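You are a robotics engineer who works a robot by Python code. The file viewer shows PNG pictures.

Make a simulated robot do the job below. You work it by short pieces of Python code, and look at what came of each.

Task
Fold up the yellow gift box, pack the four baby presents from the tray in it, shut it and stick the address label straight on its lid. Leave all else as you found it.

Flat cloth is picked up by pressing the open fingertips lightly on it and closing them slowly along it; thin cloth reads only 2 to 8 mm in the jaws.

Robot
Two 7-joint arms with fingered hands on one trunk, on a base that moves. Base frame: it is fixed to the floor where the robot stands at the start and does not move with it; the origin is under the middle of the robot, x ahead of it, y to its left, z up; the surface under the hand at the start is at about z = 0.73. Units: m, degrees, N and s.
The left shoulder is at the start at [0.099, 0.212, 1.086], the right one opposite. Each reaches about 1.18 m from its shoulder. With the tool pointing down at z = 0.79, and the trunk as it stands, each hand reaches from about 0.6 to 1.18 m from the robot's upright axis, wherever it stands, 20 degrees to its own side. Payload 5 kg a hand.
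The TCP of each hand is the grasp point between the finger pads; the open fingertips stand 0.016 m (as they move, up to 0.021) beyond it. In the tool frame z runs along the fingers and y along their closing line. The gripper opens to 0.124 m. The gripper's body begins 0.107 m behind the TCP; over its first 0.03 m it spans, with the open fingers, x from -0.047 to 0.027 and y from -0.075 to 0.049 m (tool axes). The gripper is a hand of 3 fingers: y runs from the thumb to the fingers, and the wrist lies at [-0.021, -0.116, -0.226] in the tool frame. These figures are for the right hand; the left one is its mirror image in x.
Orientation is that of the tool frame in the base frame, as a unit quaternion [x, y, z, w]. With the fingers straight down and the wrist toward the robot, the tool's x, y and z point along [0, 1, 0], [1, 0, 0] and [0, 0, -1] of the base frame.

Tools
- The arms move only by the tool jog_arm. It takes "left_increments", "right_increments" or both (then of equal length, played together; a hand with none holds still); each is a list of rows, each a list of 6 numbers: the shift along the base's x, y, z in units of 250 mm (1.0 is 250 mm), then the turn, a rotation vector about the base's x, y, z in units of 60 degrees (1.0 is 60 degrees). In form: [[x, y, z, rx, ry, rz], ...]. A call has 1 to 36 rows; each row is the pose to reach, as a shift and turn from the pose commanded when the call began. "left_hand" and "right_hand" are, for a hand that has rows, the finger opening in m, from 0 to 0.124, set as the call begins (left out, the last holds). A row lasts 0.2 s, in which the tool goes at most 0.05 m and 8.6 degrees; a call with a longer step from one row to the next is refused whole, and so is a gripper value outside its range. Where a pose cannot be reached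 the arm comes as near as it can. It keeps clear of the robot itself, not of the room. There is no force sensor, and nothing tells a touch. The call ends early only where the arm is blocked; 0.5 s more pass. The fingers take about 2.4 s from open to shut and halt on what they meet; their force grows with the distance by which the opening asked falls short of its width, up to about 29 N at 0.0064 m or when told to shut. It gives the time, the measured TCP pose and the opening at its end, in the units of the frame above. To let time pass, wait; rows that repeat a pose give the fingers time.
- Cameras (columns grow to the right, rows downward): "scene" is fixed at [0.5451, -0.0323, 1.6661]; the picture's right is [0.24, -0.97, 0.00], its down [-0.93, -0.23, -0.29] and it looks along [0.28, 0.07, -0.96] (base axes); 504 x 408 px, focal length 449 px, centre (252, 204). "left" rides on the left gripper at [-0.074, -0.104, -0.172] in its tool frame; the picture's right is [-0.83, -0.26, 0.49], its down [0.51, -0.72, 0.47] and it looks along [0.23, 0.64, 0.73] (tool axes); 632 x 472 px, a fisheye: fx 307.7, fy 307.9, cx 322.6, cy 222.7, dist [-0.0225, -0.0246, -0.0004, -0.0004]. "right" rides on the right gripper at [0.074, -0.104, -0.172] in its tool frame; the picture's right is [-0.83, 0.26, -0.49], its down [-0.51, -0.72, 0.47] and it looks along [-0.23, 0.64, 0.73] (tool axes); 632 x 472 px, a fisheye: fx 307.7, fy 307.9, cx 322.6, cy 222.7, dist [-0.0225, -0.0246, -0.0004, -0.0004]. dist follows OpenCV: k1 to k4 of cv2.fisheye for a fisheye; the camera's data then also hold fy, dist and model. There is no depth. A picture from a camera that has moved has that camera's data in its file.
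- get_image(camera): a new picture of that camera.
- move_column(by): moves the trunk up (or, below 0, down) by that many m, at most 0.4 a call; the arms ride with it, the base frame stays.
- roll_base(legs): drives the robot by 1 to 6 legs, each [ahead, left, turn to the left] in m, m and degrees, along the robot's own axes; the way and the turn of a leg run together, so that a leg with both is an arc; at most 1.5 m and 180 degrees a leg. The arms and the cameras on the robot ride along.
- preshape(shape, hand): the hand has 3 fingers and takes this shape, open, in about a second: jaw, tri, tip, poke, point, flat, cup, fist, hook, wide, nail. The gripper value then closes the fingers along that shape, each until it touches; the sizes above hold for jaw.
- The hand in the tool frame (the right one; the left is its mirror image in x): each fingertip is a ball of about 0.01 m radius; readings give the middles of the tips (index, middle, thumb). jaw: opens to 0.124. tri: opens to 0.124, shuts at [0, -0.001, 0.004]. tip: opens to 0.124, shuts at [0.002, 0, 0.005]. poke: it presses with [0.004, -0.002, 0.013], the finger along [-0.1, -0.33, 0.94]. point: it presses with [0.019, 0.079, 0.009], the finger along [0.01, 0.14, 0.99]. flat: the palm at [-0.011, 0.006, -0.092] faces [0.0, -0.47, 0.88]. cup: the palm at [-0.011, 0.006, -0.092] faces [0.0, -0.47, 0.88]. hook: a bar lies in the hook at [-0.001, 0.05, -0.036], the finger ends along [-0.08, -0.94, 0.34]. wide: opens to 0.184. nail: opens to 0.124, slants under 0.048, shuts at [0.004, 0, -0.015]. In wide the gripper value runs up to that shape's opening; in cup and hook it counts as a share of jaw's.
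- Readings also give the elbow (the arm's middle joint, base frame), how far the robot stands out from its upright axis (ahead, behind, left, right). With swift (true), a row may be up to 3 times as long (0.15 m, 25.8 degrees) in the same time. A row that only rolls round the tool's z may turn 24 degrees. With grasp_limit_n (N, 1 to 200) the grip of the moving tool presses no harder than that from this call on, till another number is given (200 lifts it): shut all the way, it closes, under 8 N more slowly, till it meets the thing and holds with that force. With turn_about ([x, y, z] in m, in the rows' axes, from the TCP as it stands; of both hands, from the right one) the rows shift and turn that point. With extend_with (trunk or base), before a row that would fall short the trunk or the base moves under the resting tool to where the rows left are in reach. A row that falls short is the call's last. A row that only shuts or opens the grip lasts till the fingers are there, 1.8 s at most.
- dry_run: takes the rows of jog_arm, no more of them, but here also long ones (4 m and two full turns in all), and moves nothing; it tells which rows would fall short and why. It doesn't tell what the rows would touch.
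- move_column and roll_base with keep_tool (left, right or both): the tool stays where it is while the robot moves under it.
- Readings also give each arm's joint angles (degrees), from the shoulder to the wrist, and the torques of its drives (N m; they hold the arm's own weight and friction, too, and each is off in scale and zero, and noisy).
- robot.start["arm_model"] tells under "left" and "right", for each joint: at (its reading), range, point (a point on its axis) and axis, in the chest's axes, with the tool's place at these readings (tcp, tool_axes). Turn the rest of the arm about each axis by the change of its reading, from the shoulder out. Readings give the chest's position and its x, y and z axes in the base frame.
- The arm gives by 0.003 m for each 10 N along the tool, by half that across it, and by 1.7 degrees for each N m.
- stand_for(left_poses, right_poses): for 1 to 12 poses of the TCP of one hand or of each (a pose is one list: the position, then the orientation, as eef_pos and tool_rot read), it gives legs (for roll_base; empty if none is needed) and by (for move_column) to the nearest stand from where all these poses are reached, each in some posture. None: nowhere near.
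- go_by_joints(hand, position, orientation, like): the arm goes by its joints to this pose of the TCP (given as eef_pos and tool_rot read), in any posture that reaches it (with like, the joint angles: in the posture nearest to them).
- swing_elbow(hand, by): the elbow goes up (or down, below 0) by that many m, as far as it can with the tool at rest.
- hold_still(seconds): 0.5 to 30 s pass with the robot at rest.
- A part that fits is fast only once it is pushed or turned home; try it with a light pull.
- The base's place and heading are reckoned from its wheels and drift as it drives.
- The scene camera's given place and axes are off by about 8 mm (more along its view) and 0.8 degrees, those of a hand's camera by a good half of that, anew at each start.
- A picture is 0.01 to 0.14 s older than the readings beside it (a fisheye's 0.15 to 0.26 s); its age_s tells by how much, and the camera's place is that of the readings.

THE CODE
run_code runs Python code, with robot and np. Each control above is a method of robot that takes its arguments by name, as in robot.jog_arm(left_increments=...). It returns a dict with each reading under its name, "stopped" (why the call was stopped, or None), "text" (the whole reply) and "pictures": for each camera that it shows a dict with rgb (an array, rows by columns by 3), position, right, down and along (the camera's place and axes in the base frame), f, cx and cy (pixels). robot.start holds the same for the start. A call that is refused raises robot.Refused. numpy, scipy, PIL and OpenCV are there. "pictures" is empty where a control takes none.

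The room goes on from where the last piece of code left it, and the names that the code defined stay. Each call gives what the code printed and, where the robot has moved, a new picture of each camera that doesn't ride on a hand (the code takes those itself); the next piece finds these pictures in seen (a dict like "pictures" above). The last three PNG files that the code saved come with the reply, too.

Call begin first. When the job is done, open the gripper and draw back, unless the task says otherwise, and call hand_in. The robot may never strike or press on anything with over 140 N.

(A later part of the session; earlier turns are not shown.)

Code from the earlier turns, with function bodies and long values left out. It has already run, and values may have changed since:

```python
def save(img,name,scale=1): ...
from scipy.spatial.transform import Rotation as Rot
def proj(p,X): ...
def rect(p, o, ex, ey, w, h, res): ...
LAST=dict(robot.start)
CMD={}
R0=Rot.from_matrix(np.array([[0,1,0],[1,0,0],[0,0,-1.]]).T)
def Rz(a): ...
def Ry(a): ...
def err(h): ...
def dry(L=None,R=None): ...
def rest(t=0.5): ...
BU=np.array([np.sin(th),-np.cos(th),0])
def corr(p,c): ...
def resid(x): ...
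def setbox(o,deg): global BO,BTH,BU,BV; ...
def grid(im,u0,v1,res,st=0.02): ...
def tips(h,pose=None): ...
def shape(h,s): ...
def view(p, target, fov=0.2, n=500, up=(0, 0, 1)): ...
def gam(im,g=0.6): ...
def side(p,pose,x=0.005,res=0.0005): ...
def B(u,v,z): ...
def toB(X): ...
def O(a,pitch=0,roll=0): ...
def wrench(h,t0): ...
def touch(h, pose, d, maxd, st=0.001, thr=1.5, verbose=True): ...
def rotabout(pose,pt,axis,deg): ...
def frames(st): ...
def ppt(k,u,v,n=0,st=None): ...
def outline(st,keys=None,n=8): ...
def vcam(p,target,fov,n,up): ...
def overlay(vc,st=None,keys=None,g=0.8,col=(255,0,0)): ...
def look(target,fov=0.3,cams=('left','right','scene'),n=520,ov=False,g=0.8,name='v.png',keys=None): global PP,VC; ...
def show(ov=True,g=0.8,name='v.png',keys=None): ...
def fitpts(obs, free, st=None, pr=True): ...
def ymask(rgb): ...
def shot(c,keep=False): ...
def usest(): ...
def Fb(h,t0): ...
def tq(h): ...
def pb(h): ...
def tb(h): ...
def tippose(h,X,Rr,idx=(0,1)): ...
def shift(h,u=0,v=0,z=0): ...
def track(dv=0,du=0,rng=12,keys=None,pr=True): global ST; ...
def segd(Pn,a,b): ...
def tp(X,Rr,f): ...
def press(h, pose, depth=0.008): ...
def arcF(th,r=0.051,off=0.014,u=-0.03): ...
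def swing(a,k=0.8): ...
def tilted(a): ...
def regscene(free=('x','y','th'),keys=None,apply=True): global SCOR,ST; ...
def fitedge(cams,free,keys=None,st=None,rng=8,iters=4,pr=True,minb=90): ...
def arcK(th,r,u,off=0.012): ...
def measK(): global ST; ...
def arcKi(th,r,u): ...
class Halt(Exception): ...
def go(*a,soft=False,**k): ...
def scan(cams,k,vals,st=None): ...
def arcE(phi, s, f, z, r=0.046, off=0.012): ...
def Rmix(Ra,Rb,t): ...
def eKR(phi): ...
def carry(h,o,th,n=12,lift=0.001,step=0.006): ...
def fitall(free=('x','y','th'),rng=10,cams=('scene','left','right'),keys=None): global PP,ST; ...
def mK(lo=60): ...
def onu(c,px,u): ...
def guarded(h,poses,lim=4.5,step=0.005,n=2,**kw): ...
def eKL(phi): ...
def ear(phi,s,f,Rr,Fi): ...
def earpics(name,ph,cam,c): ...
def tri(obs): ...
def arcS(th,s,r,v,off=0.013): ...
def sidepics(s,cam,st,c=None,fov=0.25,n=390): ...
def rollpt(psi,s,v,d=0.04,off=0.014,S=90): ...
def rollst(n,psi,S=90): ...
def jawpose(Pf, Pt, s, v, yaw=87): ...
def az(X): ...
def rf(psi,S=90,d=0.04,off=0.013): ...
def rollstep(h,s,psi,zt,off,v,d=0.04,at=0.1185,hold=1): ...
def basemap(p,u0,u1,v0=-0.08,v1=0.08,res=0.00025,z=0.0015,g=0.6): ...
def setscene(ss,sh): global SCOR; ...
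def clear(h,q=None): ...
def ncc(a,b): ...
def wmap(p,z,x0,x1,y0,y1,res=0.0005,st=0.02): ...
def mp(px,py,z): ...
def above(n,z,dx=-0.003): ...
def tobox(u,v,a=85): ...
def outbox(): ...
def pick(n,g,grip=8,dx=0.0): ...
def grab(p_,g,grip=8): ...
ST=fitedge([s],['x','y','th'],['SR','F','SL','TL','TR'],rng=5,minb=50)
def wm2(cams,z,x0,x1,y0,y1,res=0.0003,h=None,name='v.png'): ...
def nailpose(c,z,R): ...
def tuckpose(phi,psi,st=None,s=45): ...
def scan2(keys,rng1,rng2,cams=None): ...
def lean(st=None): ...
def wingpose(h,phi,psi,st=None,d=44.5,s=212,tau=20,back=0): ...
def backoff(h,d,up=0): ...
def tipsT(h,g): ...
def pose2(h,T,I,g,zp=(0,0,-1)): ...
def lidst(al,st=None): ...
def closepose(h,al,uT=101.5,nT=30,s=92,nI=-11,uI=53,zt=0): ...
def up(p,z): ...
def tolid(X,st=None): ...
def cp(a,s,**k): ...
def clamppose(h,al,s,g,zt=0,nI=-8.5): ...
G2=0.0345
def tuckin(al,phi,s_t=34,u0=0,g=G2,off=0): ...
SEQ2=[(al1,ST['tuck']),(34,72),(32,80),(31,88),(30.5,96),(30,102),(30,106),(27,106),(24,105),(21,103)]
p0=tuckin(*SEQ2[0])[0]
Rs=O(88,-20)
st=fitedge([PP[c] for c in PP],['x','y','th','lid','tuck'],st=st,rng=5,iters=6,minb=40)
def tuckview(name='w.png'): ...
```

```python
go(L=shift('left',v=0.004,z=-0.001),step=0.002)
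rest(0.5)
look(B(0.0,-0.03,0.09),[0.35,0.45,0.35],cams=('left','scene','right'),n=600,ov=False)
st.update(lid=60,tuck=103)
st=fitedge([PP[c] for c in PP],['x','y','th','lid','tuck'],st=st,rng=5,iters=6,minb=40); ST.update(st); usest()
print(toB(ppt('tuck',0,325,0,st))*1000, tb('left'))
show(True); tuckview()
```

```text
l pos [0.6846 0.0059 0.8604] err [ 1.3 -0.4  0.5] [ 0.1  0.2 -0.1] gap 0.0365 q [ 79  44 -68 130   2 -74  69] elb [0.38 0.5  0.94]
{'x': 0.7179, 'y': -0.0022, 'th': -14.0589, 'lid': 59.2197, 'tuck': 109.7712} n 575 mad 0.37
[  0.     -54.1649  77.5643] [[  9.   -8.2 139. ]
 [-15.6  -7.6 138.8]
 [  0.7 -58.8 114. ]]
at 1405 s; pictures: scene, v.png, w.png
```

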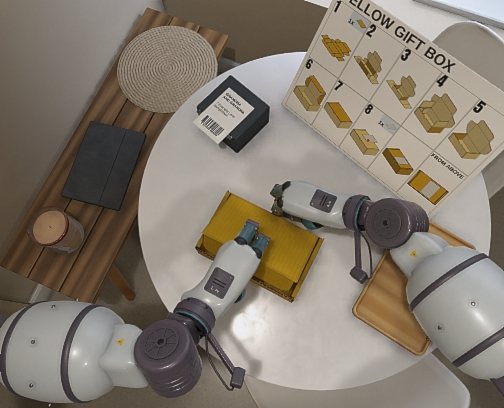

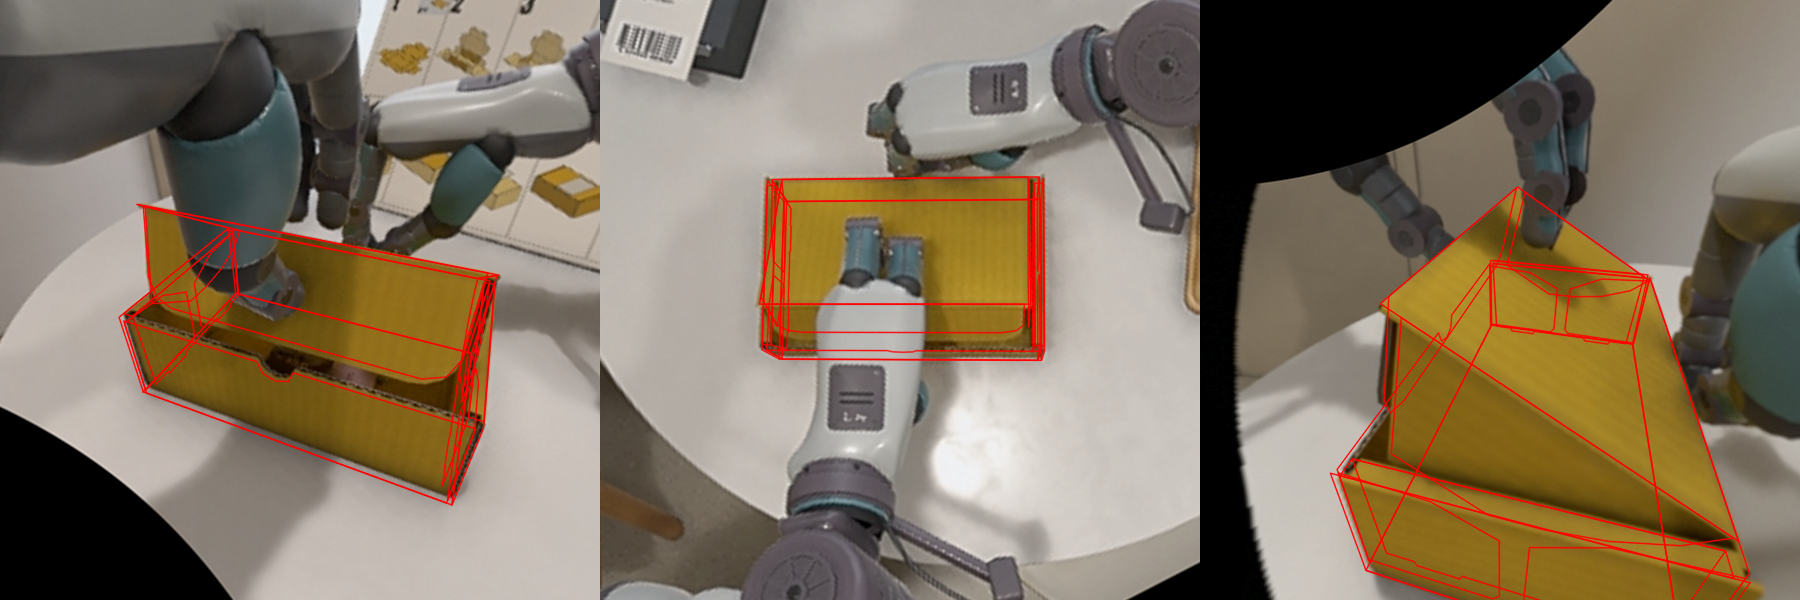

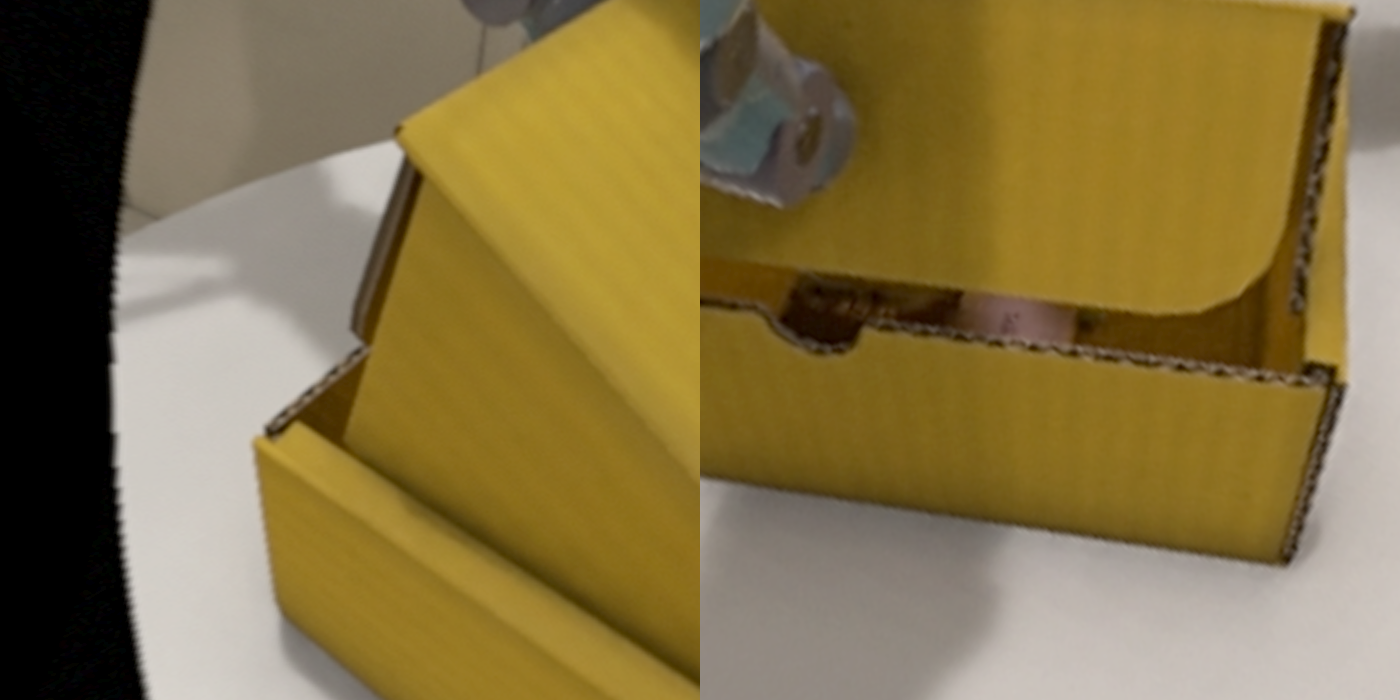

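```python
def abouthinge(p,deg):
    Q=Rot.from_rotvec(BU*np.radians(deg)); c=ppt('lid',0,135); return (c+Q.apply(p[0]-c),Q*p[1])
pS=CMD['left']
for dg in (2.5,5,7.5,10):
    go(L=abouthinge(pS,dg),step=0.003,rstep=2,quiet=True); print(dg,err('left')[0].round(1),err('right')[0].round(1),LAST['left_finger_gap'])
    if err('left')[0][2]>4: break
rest(0.5); ST['lid']+=dg
look(B(0.0,-0.03,0.08),[0.35,0.45,0.35],cams=('left','scene','right'),n=600,ov=False); tuckview()
```

```text
2.5 [ 1.2 -1.2  0.5] [ 0.3 -1.7 -0.7] 0.0337
5 [0.5 0.5 0.7] [ 0.3 -1.7 -0.7] 0.0368
7.5 [ 0.3  0.3 -0.4] [ 0.3 -1.6 -0.8] 0.0337
10 [-0.5  0.6  0.4] [ 0.2 -1.5 -0.7] 0.0356
at 1410 s; pictures: scene, v.png, w.png
```

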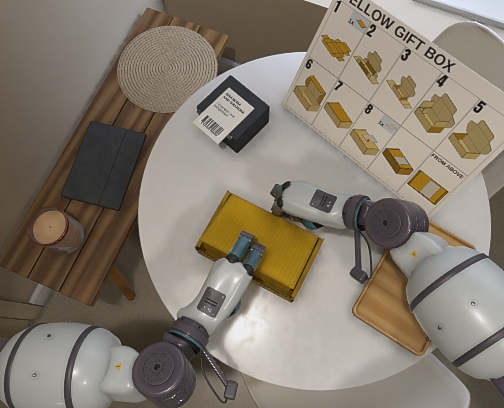

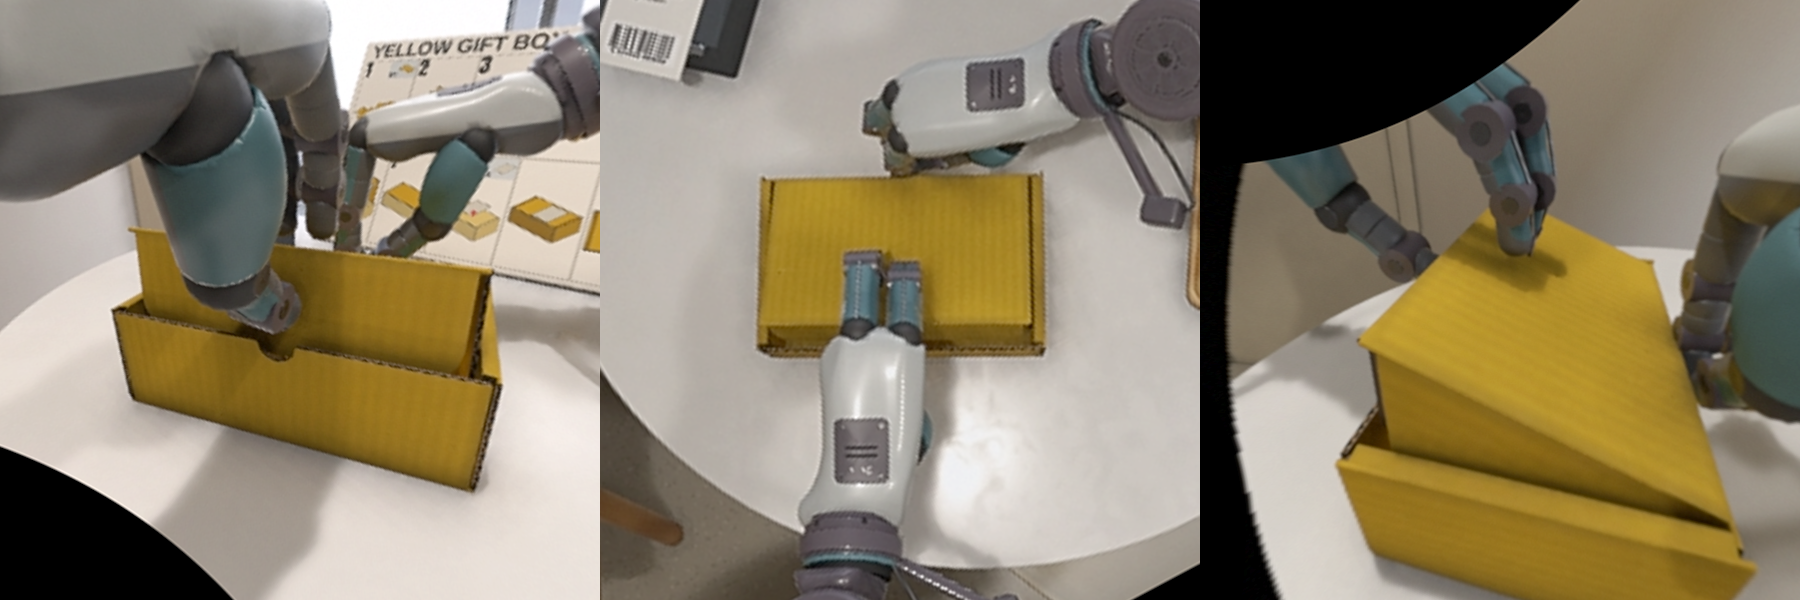

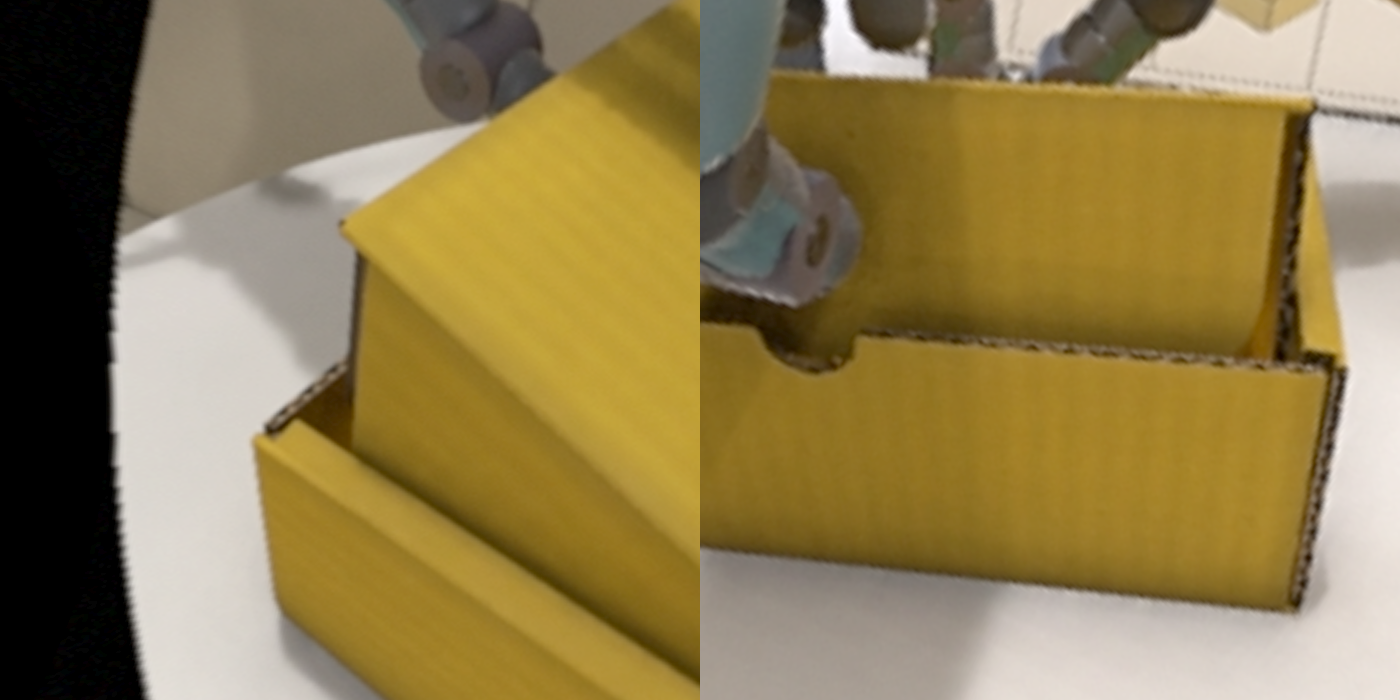

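```python
Fm_=tips('left')[:2].mean(0); print(tolid(Fm_),toB(Fm_))
fv=np.array([0.0035,G2/2+0.010,0.005])
p=CMD['left']; Fc=p[0]+p[1].apply(fv)
go(L=[tp(Fc+[0,0,0.001],O(0,-28),fv),tp(Fc+[0,0,0.002],O(0,-18),fv)],step=0.004,rstep=3)
for al in (16,11,7,4,2,0):
    X=ppt('lid',-3.5,135+105,-13,lidst(al))
    go(L=tp(X,O(0,-18),fv),step=0.003,quiet=True); e=err('left')[0]; print(al,e.round(1),tb('left')[0])
    if e[2]>4: break
rest(0.5); ST.update(lidst(al)); ST['tuck']=88
look(B(0.0,-0.03,0.07),[0.35,0.45,0.35],cams=('left','scene','right'),n=600,ov=False); tuckview()
```

```text
[[ -4.  102.8 -18. ]] [-0.004  -0.0206  0.1241]
l pos [0.6729 0.0092 0.8519] err [ 1.  -0.3 -0.1] [-0.1  0.2  0. ] gap 0.035 q [ 82  43 -67 128  15 -78  66] elb [0.39 0.5  0.95]
16 [1.4 0.8 0.2] [  8.  -28.4 111.4]
11 [ 1.  -0.2  0.1] [  9.1 -31.8 102.6]
7 [1.4 0.  0.2] [  8.7 -33.5  95.6]
4 [ 2.2 -0.7  0.8] [  9.2 -33.7  90.8]
2 [2.2 0.6 0.4] [  8.  -34.6  86.8]
0 [-0.1  0.6 -0.6] [  8.5 -37.5  82.1]
at 1419 s; pictures: scene, v.png, w.png
```

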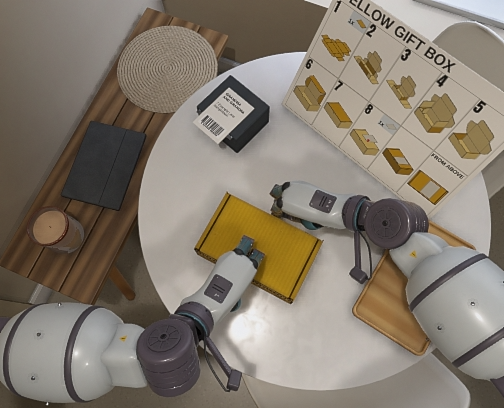

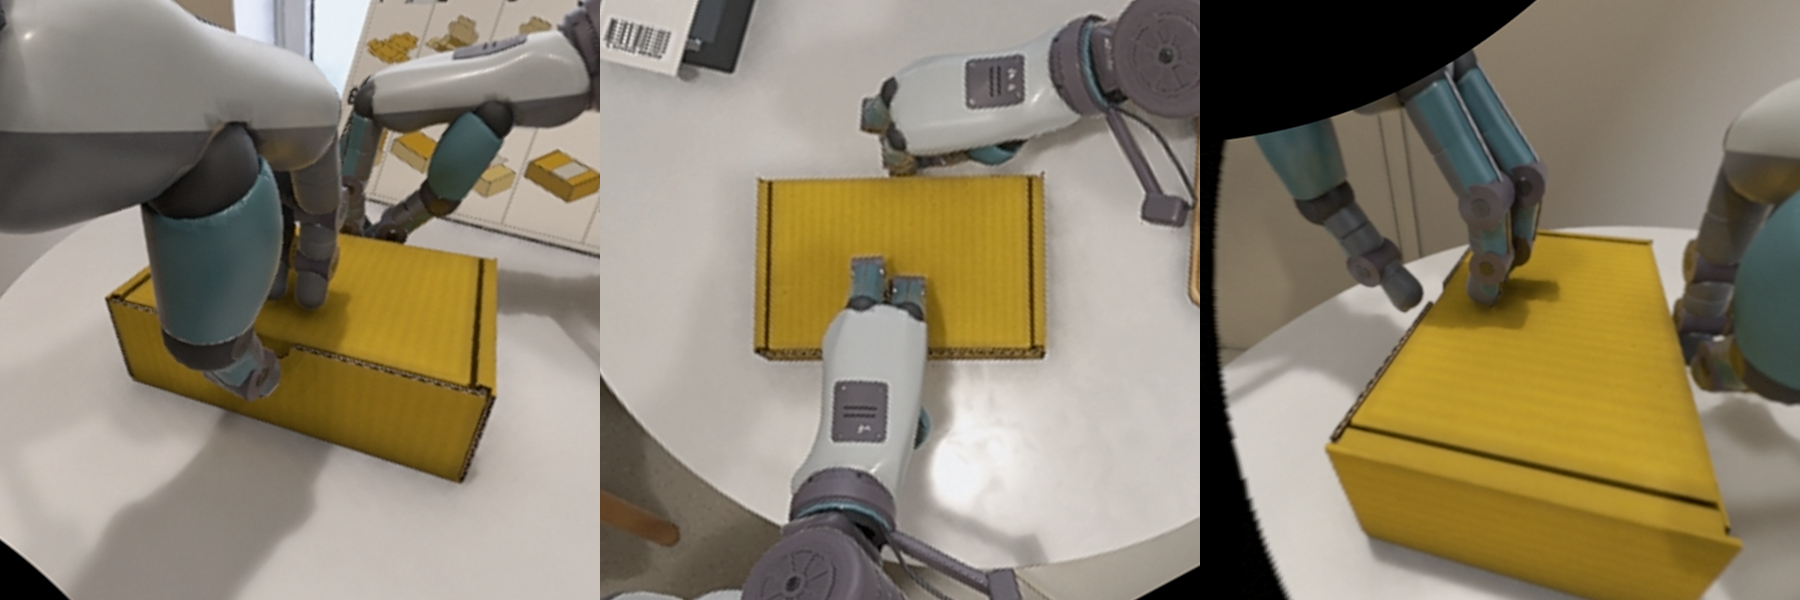

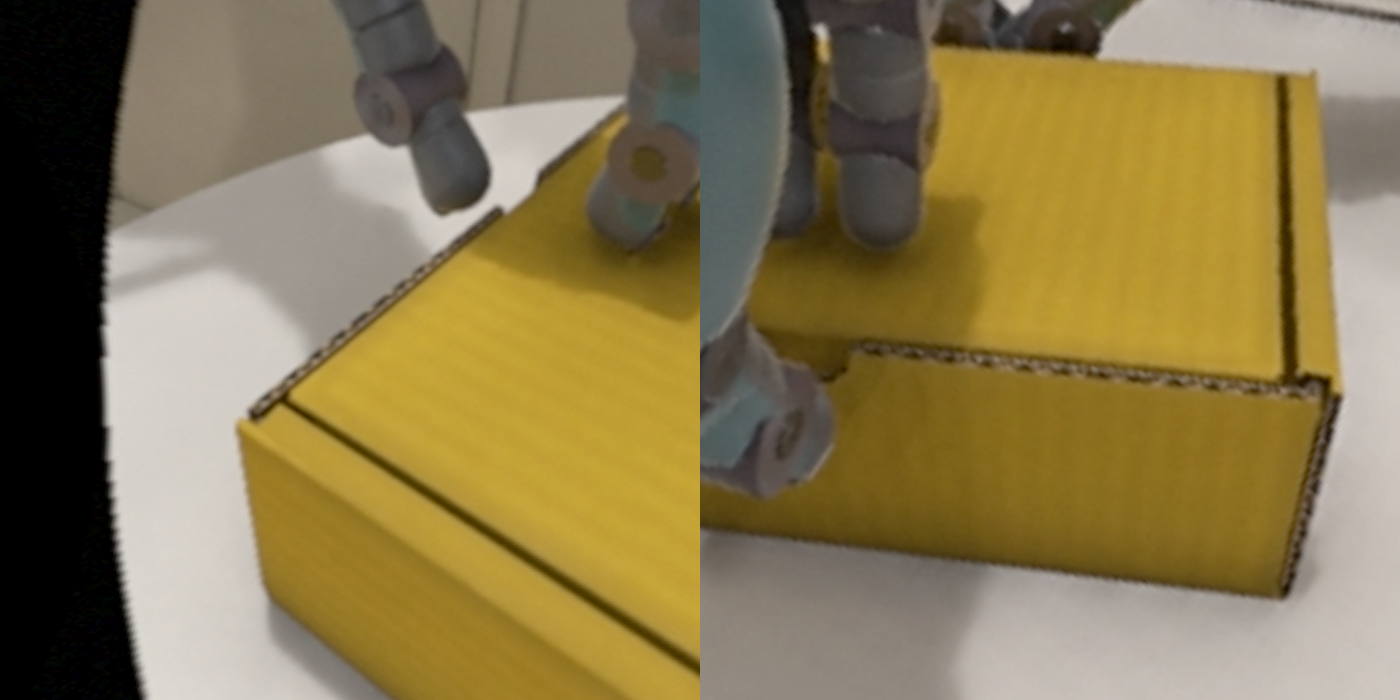

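```python
go(L=shift('left',z=-0.002),step=0.001); rest(1.0)
go(L=shift('left',z=0.03),step=0.004,quiet=True)
rest(2.0)
look(B(0.0,-0.03,0.07),[0.35,0.45,0.35],cams=('left','scene','right'),n=600,ov=False); tuckview()
```

```text
l pos [0.6556 0.0137 0.8085] err [0.1 0.3 1.9] [-0.2  0.1  0. ] gap 0.0357 q [ 78  44 -69 128   9 -76  68] elb [0.37 0.5  0.94]
at 1424 s; pictures: scene, v.png, w.png
```

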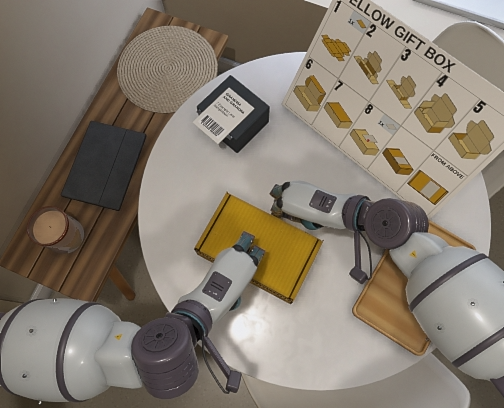

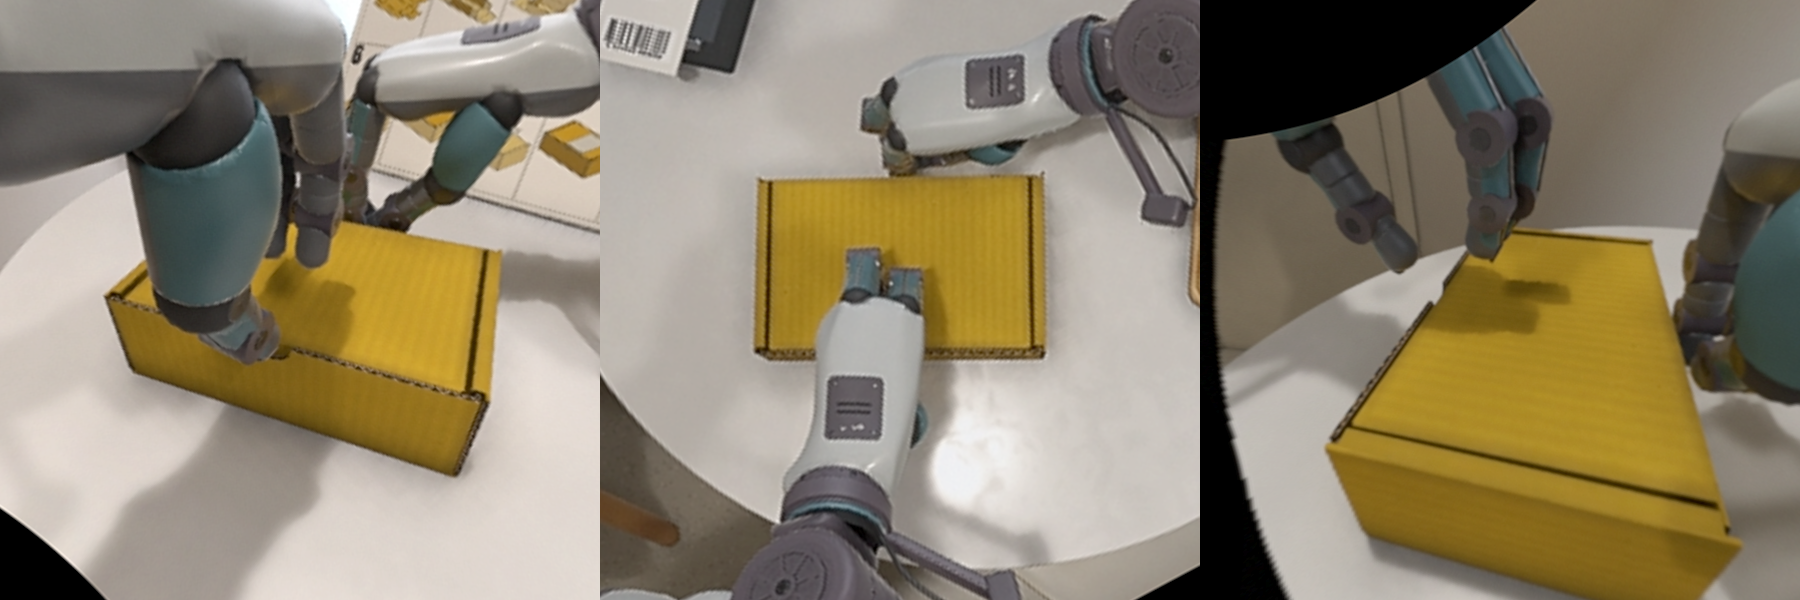

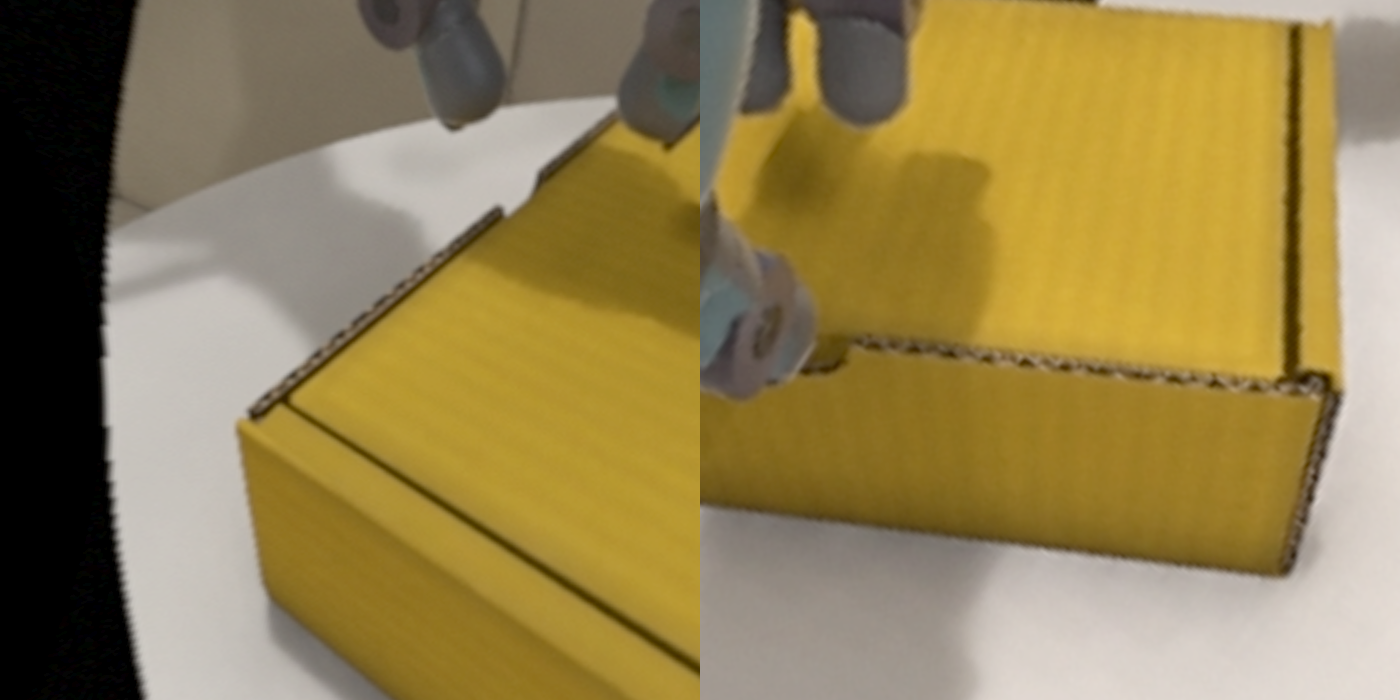

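```python
go(R=shift('right',v=0.01),step=0.005,quiet=True)
go(R=[(B(0.02,0.10,0.13),O(85,-20)),(B(0.13,0.04,0.17),O(45,-30)),(B(0.20,0.08,0.17),O(-8,-45))],L=[(B(0,-0.06,0.16),O(0,-18)),(B(-0.10,0.02,0.18),O(-8,-25)),(B(-0.19,0.12,0.17),O(-12,-30))],step=0.02,rstep=5,lh=0.06)
print(clear('left'),clear('right')); rest(0.6)
PP={c:shot(c) for c in ('left','right','scene')}
save(np.hstack([PP['left']['rgb'],PP['right']['rgb']]),'v.png',1.4)
```

```text
l pos [0.881  0.1528 0.9003] err [ 0.5 -0.1  0.3] [-0.2 -0.1  0.2] gap 0.0578 q [ 89  54 -64 102  35 -32  41] elb [0.37 0.56 1.02]
r pos [ 0.7468 -0.2166  0.8989] err [-0.1 -0.9 -1.1] [-0.   0.2  0.4] gap 0.0003 q [ 120   44 -117  123   -4  -98  114] elb [ 0.41 -0.54  1.16]
('handle', 0.078) ('chair', 0.169)
at 1431 s; pictures: scene, v.png
```

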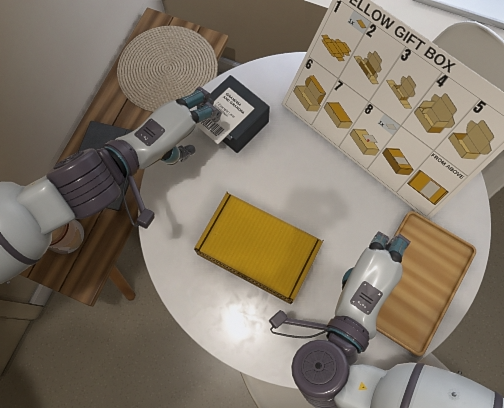

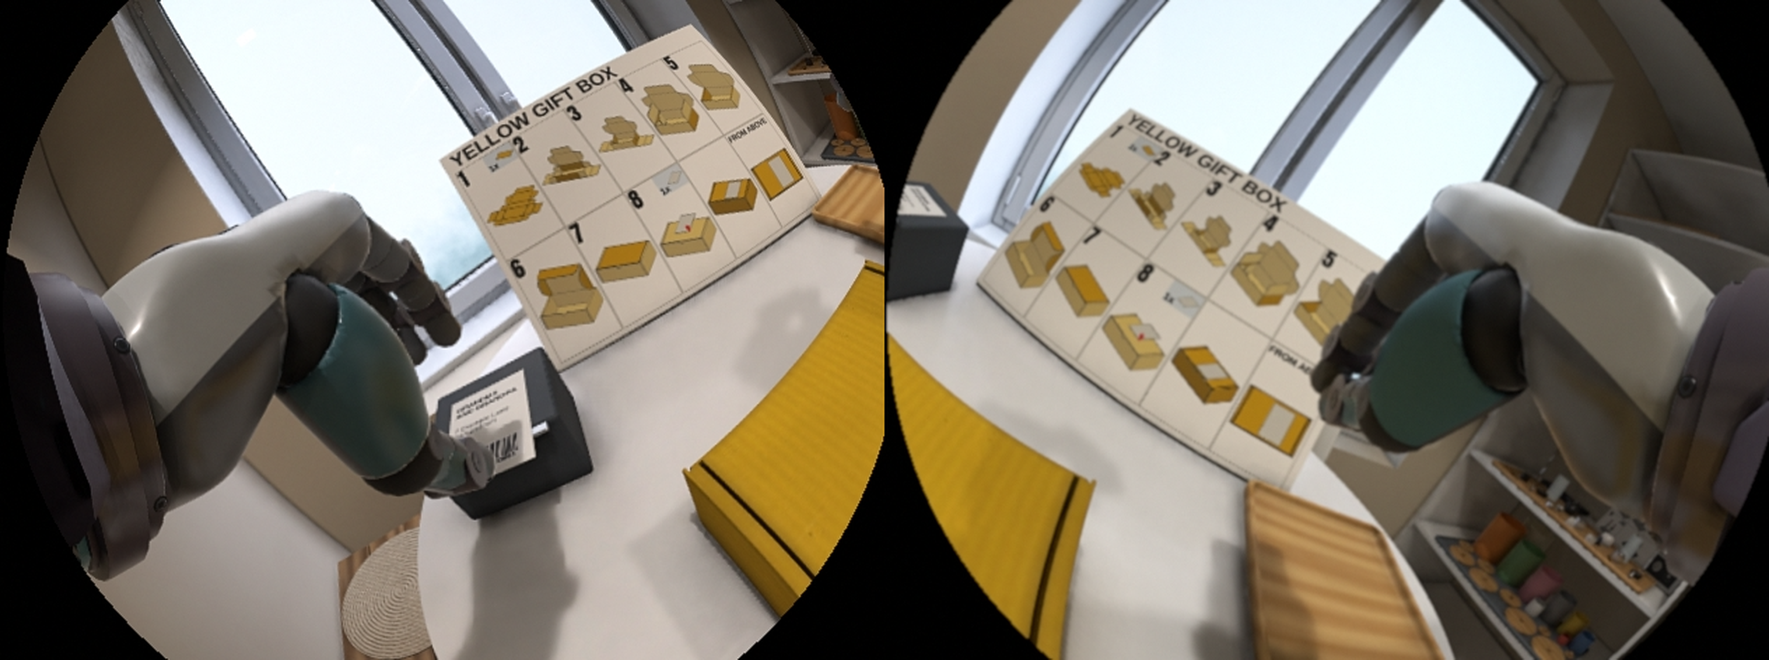

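```python
TL,e=tri([(PP['left'],(440/1.4,160/1.4)),(PP['right'],((1130-885)/1.4,108/1.4))]); print(TL,e)
BL,e=tri([(PP['left'],(558/1.4,371/1.4)),(PP['right'],((978-885)/1.4,283/1.4)),(PP['scene'],(282,105))]); print(BL,e)
ex=np.array([0.880-1.069,-0.338-0.024,0]); ex/=np.linalg.norm(ex)
ey=TL-BL; ey-=ex*(ey@ex); Hh=np.linalg.norm(ey); ey/=Hh; print(Hh,ey)
o=BL+ex*0.15+ey*0.125
save(np.vstack([rect(PP[c],o,ex,-ey,0.27,0.125,0.0002) for c in ('right','scene')]),'v.png')
```

```text
[ 1.1977 -0.045   0.9932] [0.9, 0.9]
[1.0676 0.0248 0.7339] [1.6, 1.4, 1.0]
0.2983914132423827 [ 0.4386 -0.229   0.869 ]
at 1431 s; pictures: v.png
```

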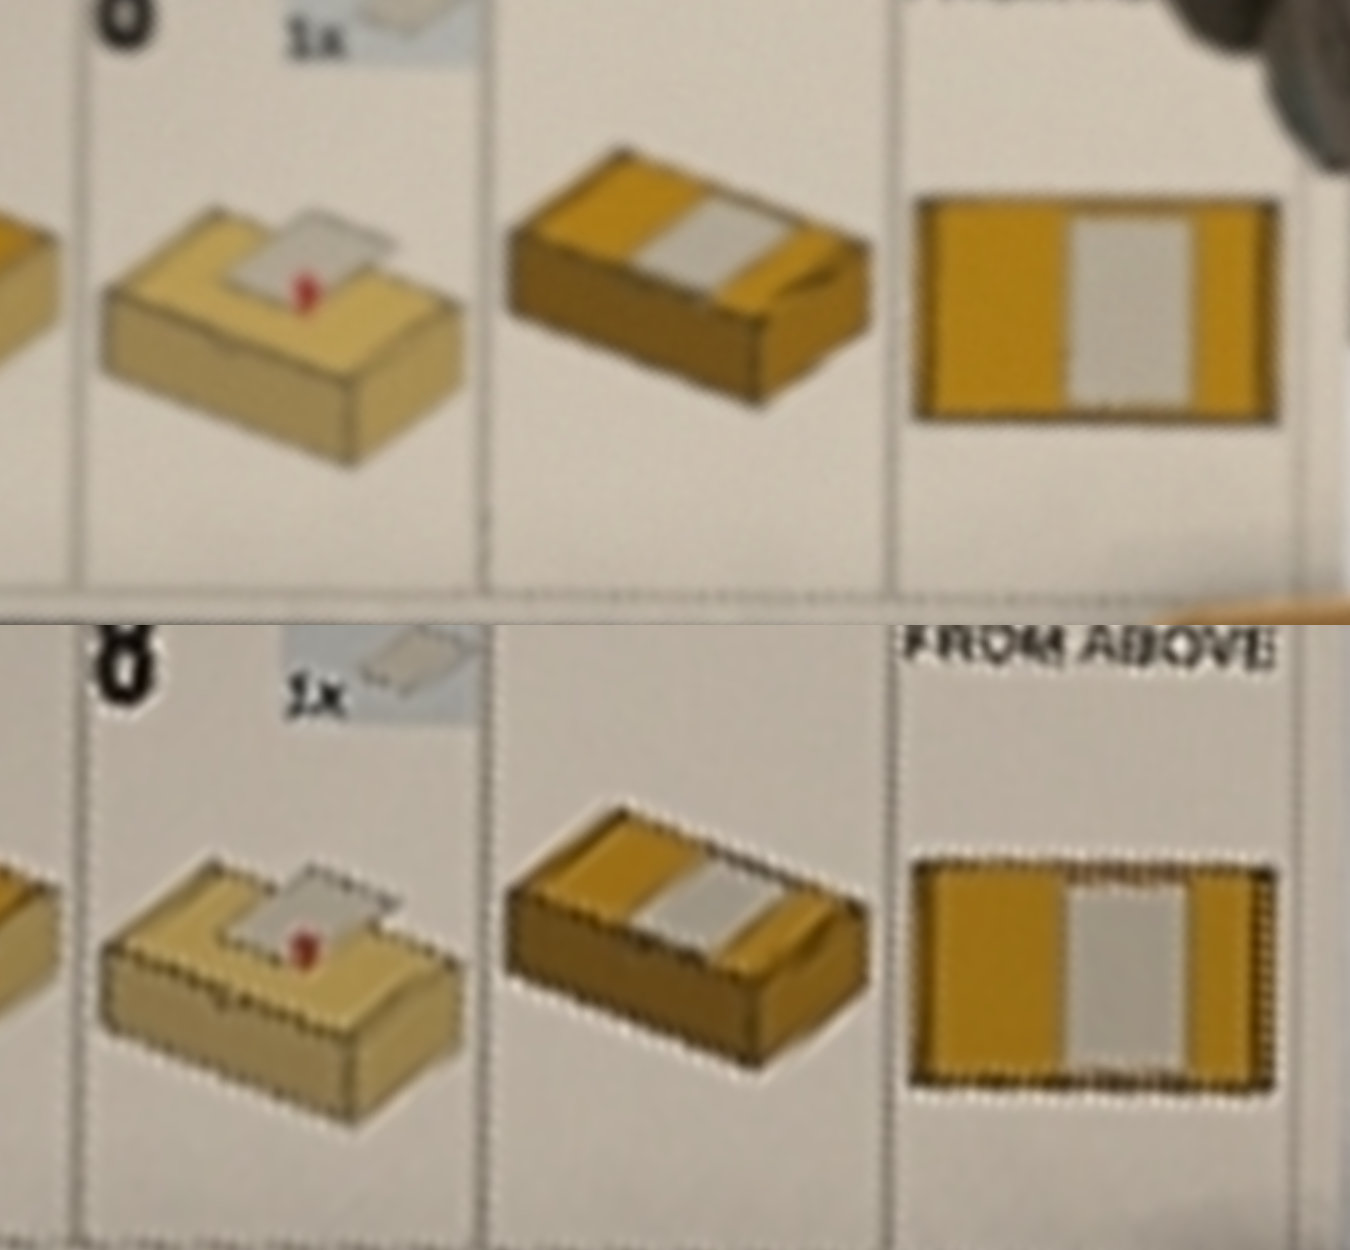

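```python
go(L=(B(-0.26,0.10,0.14),O(-25,-35)),R=(B(0.08,0.16,0.16),O(50,-35)),step=0.02,rstep=5); print(clear('left'),clear('right'))
rest(0.6)
DL=np.array([0.99,0.15,0.80])
look(DL,[0.25,0.25,0.25],cams=('left','scene','right'),n=650,g=0.7)
PA=dict(PP); VA=dict(VC)
```

```text
l pos [0.8788 0.2253 0.8696] err [ 0.7 -0.4 -0.4] [-0.2 -0.1  0. ] gap 0.0578 q [ 125   59 -119   93   71    8   19] elb [0.38 0.59 1.18]
r pos [ 0.8542 -0.1187  0.8889] err [ 0.5  0.  -1.1] [ 0.2  0.1 -0. ] gap 0.0003 q [ 124   46 -116  100  -21  -14  114] elb [ 0.4  -0.56  1.18]
('wall', 0.108) ('board', 0.161)
at 1435 s; pictures: scene, v.png
```

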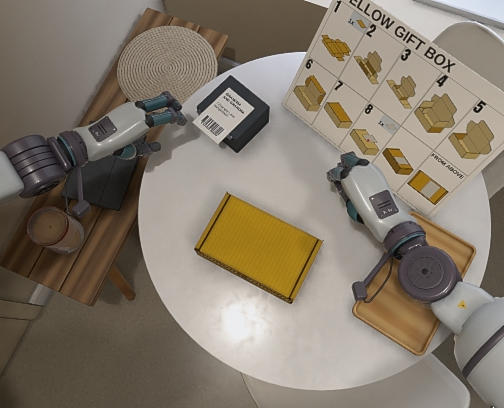

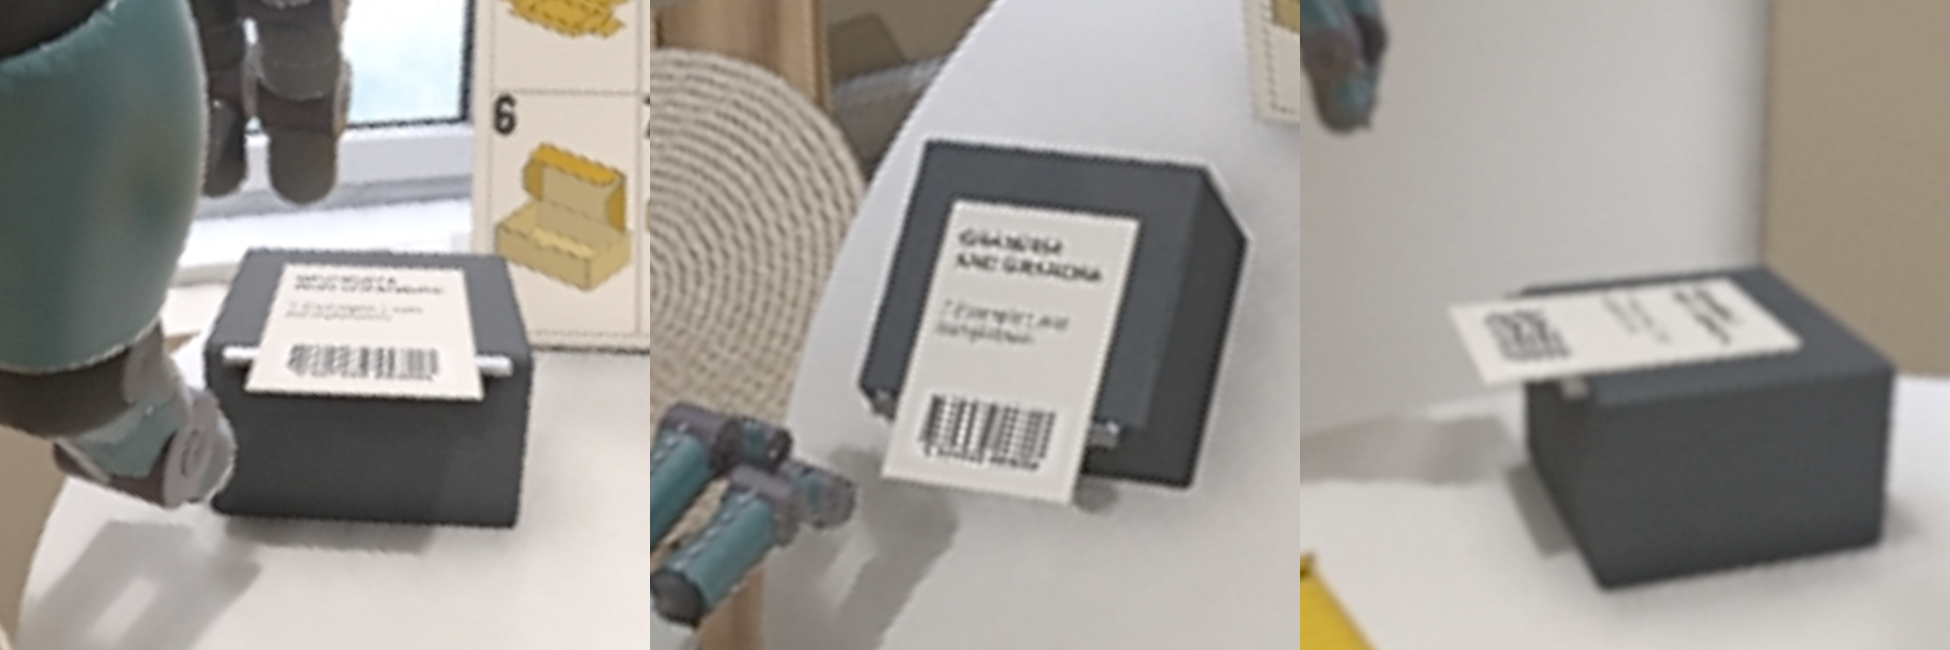

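```python
obs={'BL':[(285,265),(305,200),(430,278)],'BR':[(463,270),(490,219),(501,346)],'FR':[(483,400),(423,502),(187,384)],'FL':[(246,389),(233,477),(149,304)]}
LC={}
for k,v in obs.items():
    LC[k],e=tri(list(zip([VA[c] for c in ('left','scene','right')],v))); print(k,LC[k],e, tri(list(zip([VA[c] for c in ('left','right')],[v[0],v[2]]))))
print('W',np.linalg.norm(LC['BL']-LC['BR']),np.linalg.norm(LC['FL']-LC['FR']),'L',np.linalg.norm(LC['BL']-LC['FL']),np.linalg.norm(LC['BR']-LC['FR']))
ax=(LC['BL']+LC['BR']-LC['FL']-LC['FR']); print(np.degrees(np.arctan2(ax[1],ax[0])),np.mean(list(LC.values()),0))
for nm,v in {'top FR':[(531,350),(497,423),(291,392)],'top BR':[(505,255),(553,168),(593,366)],'bot FR':[(517,526),(540,488),(303,589)],'roller R':[(512,366),(468,437),(276,389)]}.items():
    print(nm,tri(list(zip([VA[c] for c in ('left','scene','right')],v))))
```

```text
BL [1.0429 0.1436 0.8062] [2.7, 4.0, 5.4] (array([1.045 , 0.1438, 0.806 ]), [3.0, 3.2])
BR [1.0052 0.0773 0.8058] [2.3, 3.6, 2.2] (array([1.0057, 0.0782, 0.8058]), [0.8, 1.0])
FR [0.9061 0.1318 0.8048] [4.2, 5.0, 3.2] (array([0.907 , 0.1329, 0.8049]), [1.4, 1.3])
FL [0.9416 0.1986 0.8069] [4.0, 5.5, 5.8] (array([0.9436, 0.1994, 0.8067]), [3.7, 3.1])
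W 0.07623491428205328 0.07571024080578286 L 0.11528263978388892 0.1131215094447741
-28.68089632361009 [0.9739 0.1378 0.8059]
top FR (array([0.9244, 0.0988, 0.8068]), [7.7, 9.2, 5.5])
top BR (array([1.0175, 0.0478, 0.8035]), [1.3, 2.0, 1.2])
bot FR (array([0.9255, 0.0985, 0.733 ]), [2.7, 4.3, 3.1])
roller R (array([0.9243, 0.1087, 0.8042]), [2.9, 3.4, 3.8])
at 1435 s; pictures: none, as the robot has not moved
```

```python
LA=-28.7; la=np.array([np.cos(np.radians(LA)),np.sin(np.radians(LA)),0]); ll=np.array([-la[1],la[0],0])
LF=np.array([0.9245,0.1655,0.8058])
Rl=Rz(LA)*Ry(-63)*R0
def labpose(d,dz=0,R=None): return tp(LF+la*d+[0,0,dz],R or Rl,np.array([0.0015,0,0.0045]))
path=[labpose(-0.05,0.04,Rz(LA-5)*Ry(-50)*R0),labpose(-0.035,0.0),labpose(0.016)]
print(dry(L=path))
```

```text
every row is in reach
left fingertips at the last pose, as now bent (base frame): [[0.95, 0.14, 0.84], [0.962, 0.161, 0.841], [0.922, 0.165, 0.77]]
at 1435 s; pictures: scene
```

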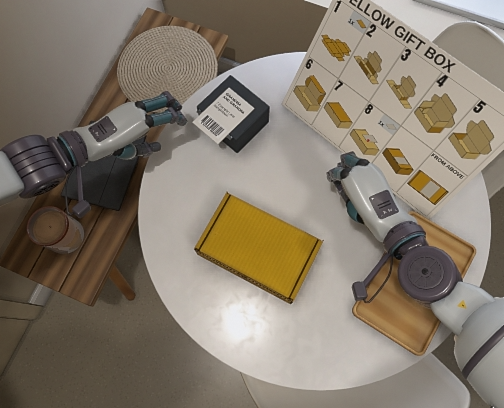

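```python
go(L=path[0],lh=0.03,step=0.012,rstep=4); print(clear('left'))
go(L=path[1],step=0.008,rstep=3); print(clear('left')); rest(0.5)
print(tips('left'))
look(LF,[0.22,0.25,0.25],cams=('left','scene','right'),n=650,g=0.7)
```

```text
l pos [0.8772 0.189  0.8487] err [ 0.3 -1.2  0. ] [-0.1  0.2 -0.1] gap 0.0348 q [104  60 -99  95 101  22 -21] elb [0.36 0.59 1.09]
('handle', 0.066)
l pos [0.8905 0.182  0.8086] err [ 0.9 -0.9  0.8] [ 0.  -0.1 -0.2] gap 0.031 q [ 94  54 -97  89  94  41 -19] elb [0.38 0.56 1.03]
NEAR left ('table', 0.039)
('table', 0.039)
[[0.8996 0.167  0.8277]
 [0.9098 0.1878 0.8281]
 [0.8835 0.1865 0.7837]]
at 1439 s; pictures: scene, v.png
```

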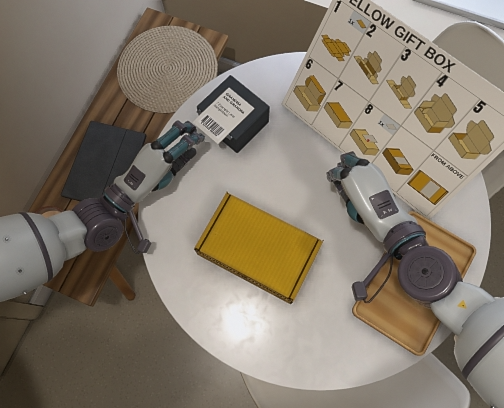

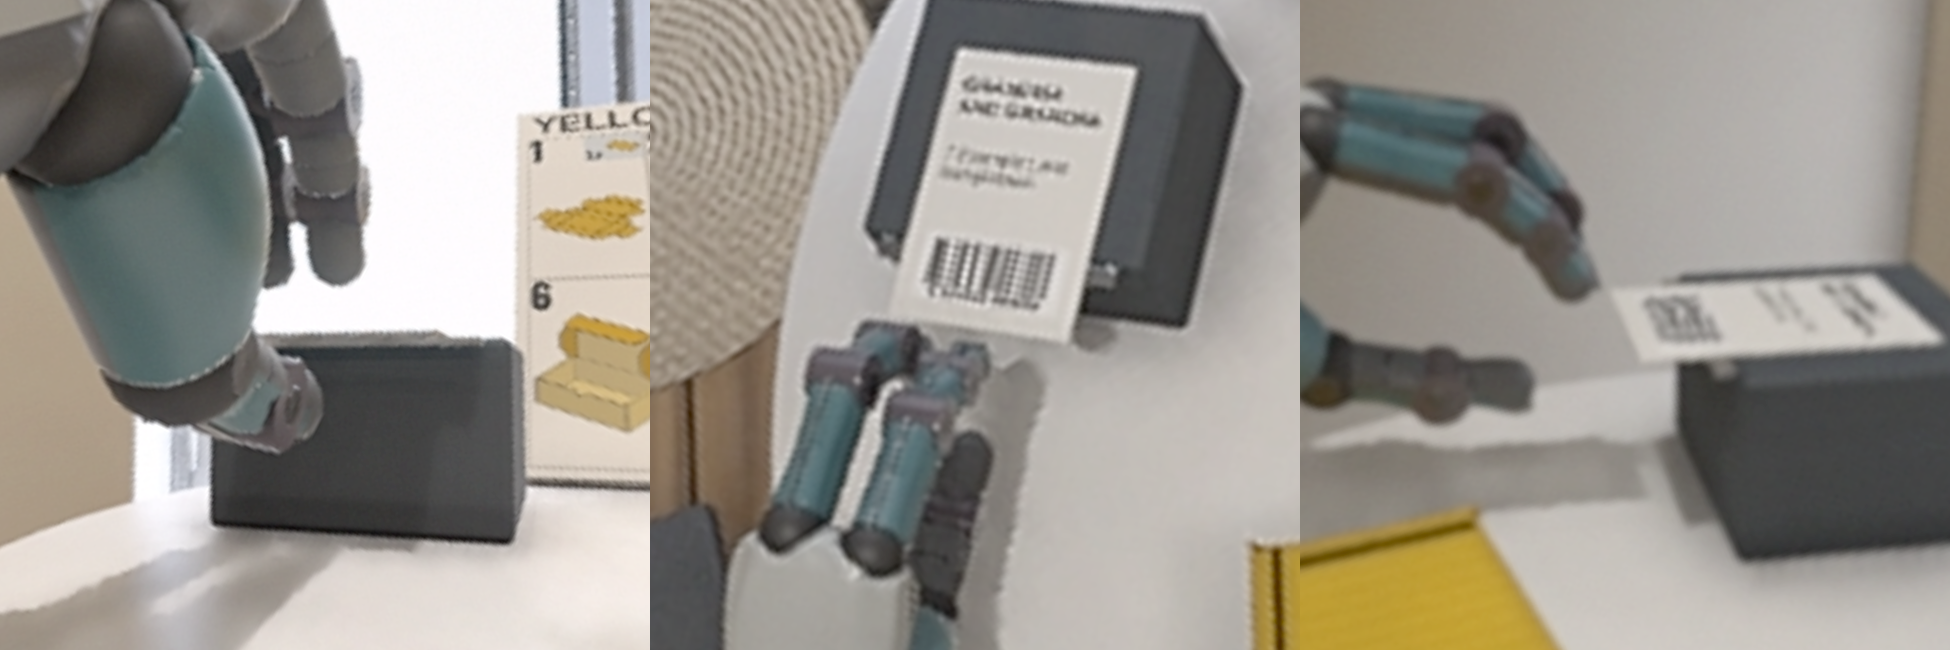

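```python
print({k:proj(VC['left'],LC[k]).round(1) for k in LC}, proj(VC['left'],LC['FR']-[0,0,0.001]))
go(L=labpose(0.016,-0.0003),step=0.006); print(clear('left')); rest(0.5)
print(tips('left'), (tips('left')-LF)@la)
look(LF+la*0.01,[0.18,0.2,0.18],cams=('left','scene','right'),n=650,g=0.7)
```

```text
{'BL': array([318.4, 341.2]), 'BR': array([473.6, 339.6]), 'FR': array([438. , 325.1]), 'FL': array([222.2, 323.4])} [438.0615 328.1323]
l pos [0.9343 0.1578 0.8074] err [ 0.  -0.6 -0.1] [ 0.  -0.1 -0.2] gap 0.031 q [ 95  48 -96  81  93  39 -17] elb [0.4  0.53 1.02]
NEAR left ('table', 0.023)
('table', 0.023)
[[0.9434 0.1427 0.8264]
 [0.9536 0.1635 0.8268]
 [0.9273 0.1622 0.7824]] [0.0276 0.0265 0.004 ]
at 1441 s; pictures: scene, v.png
```

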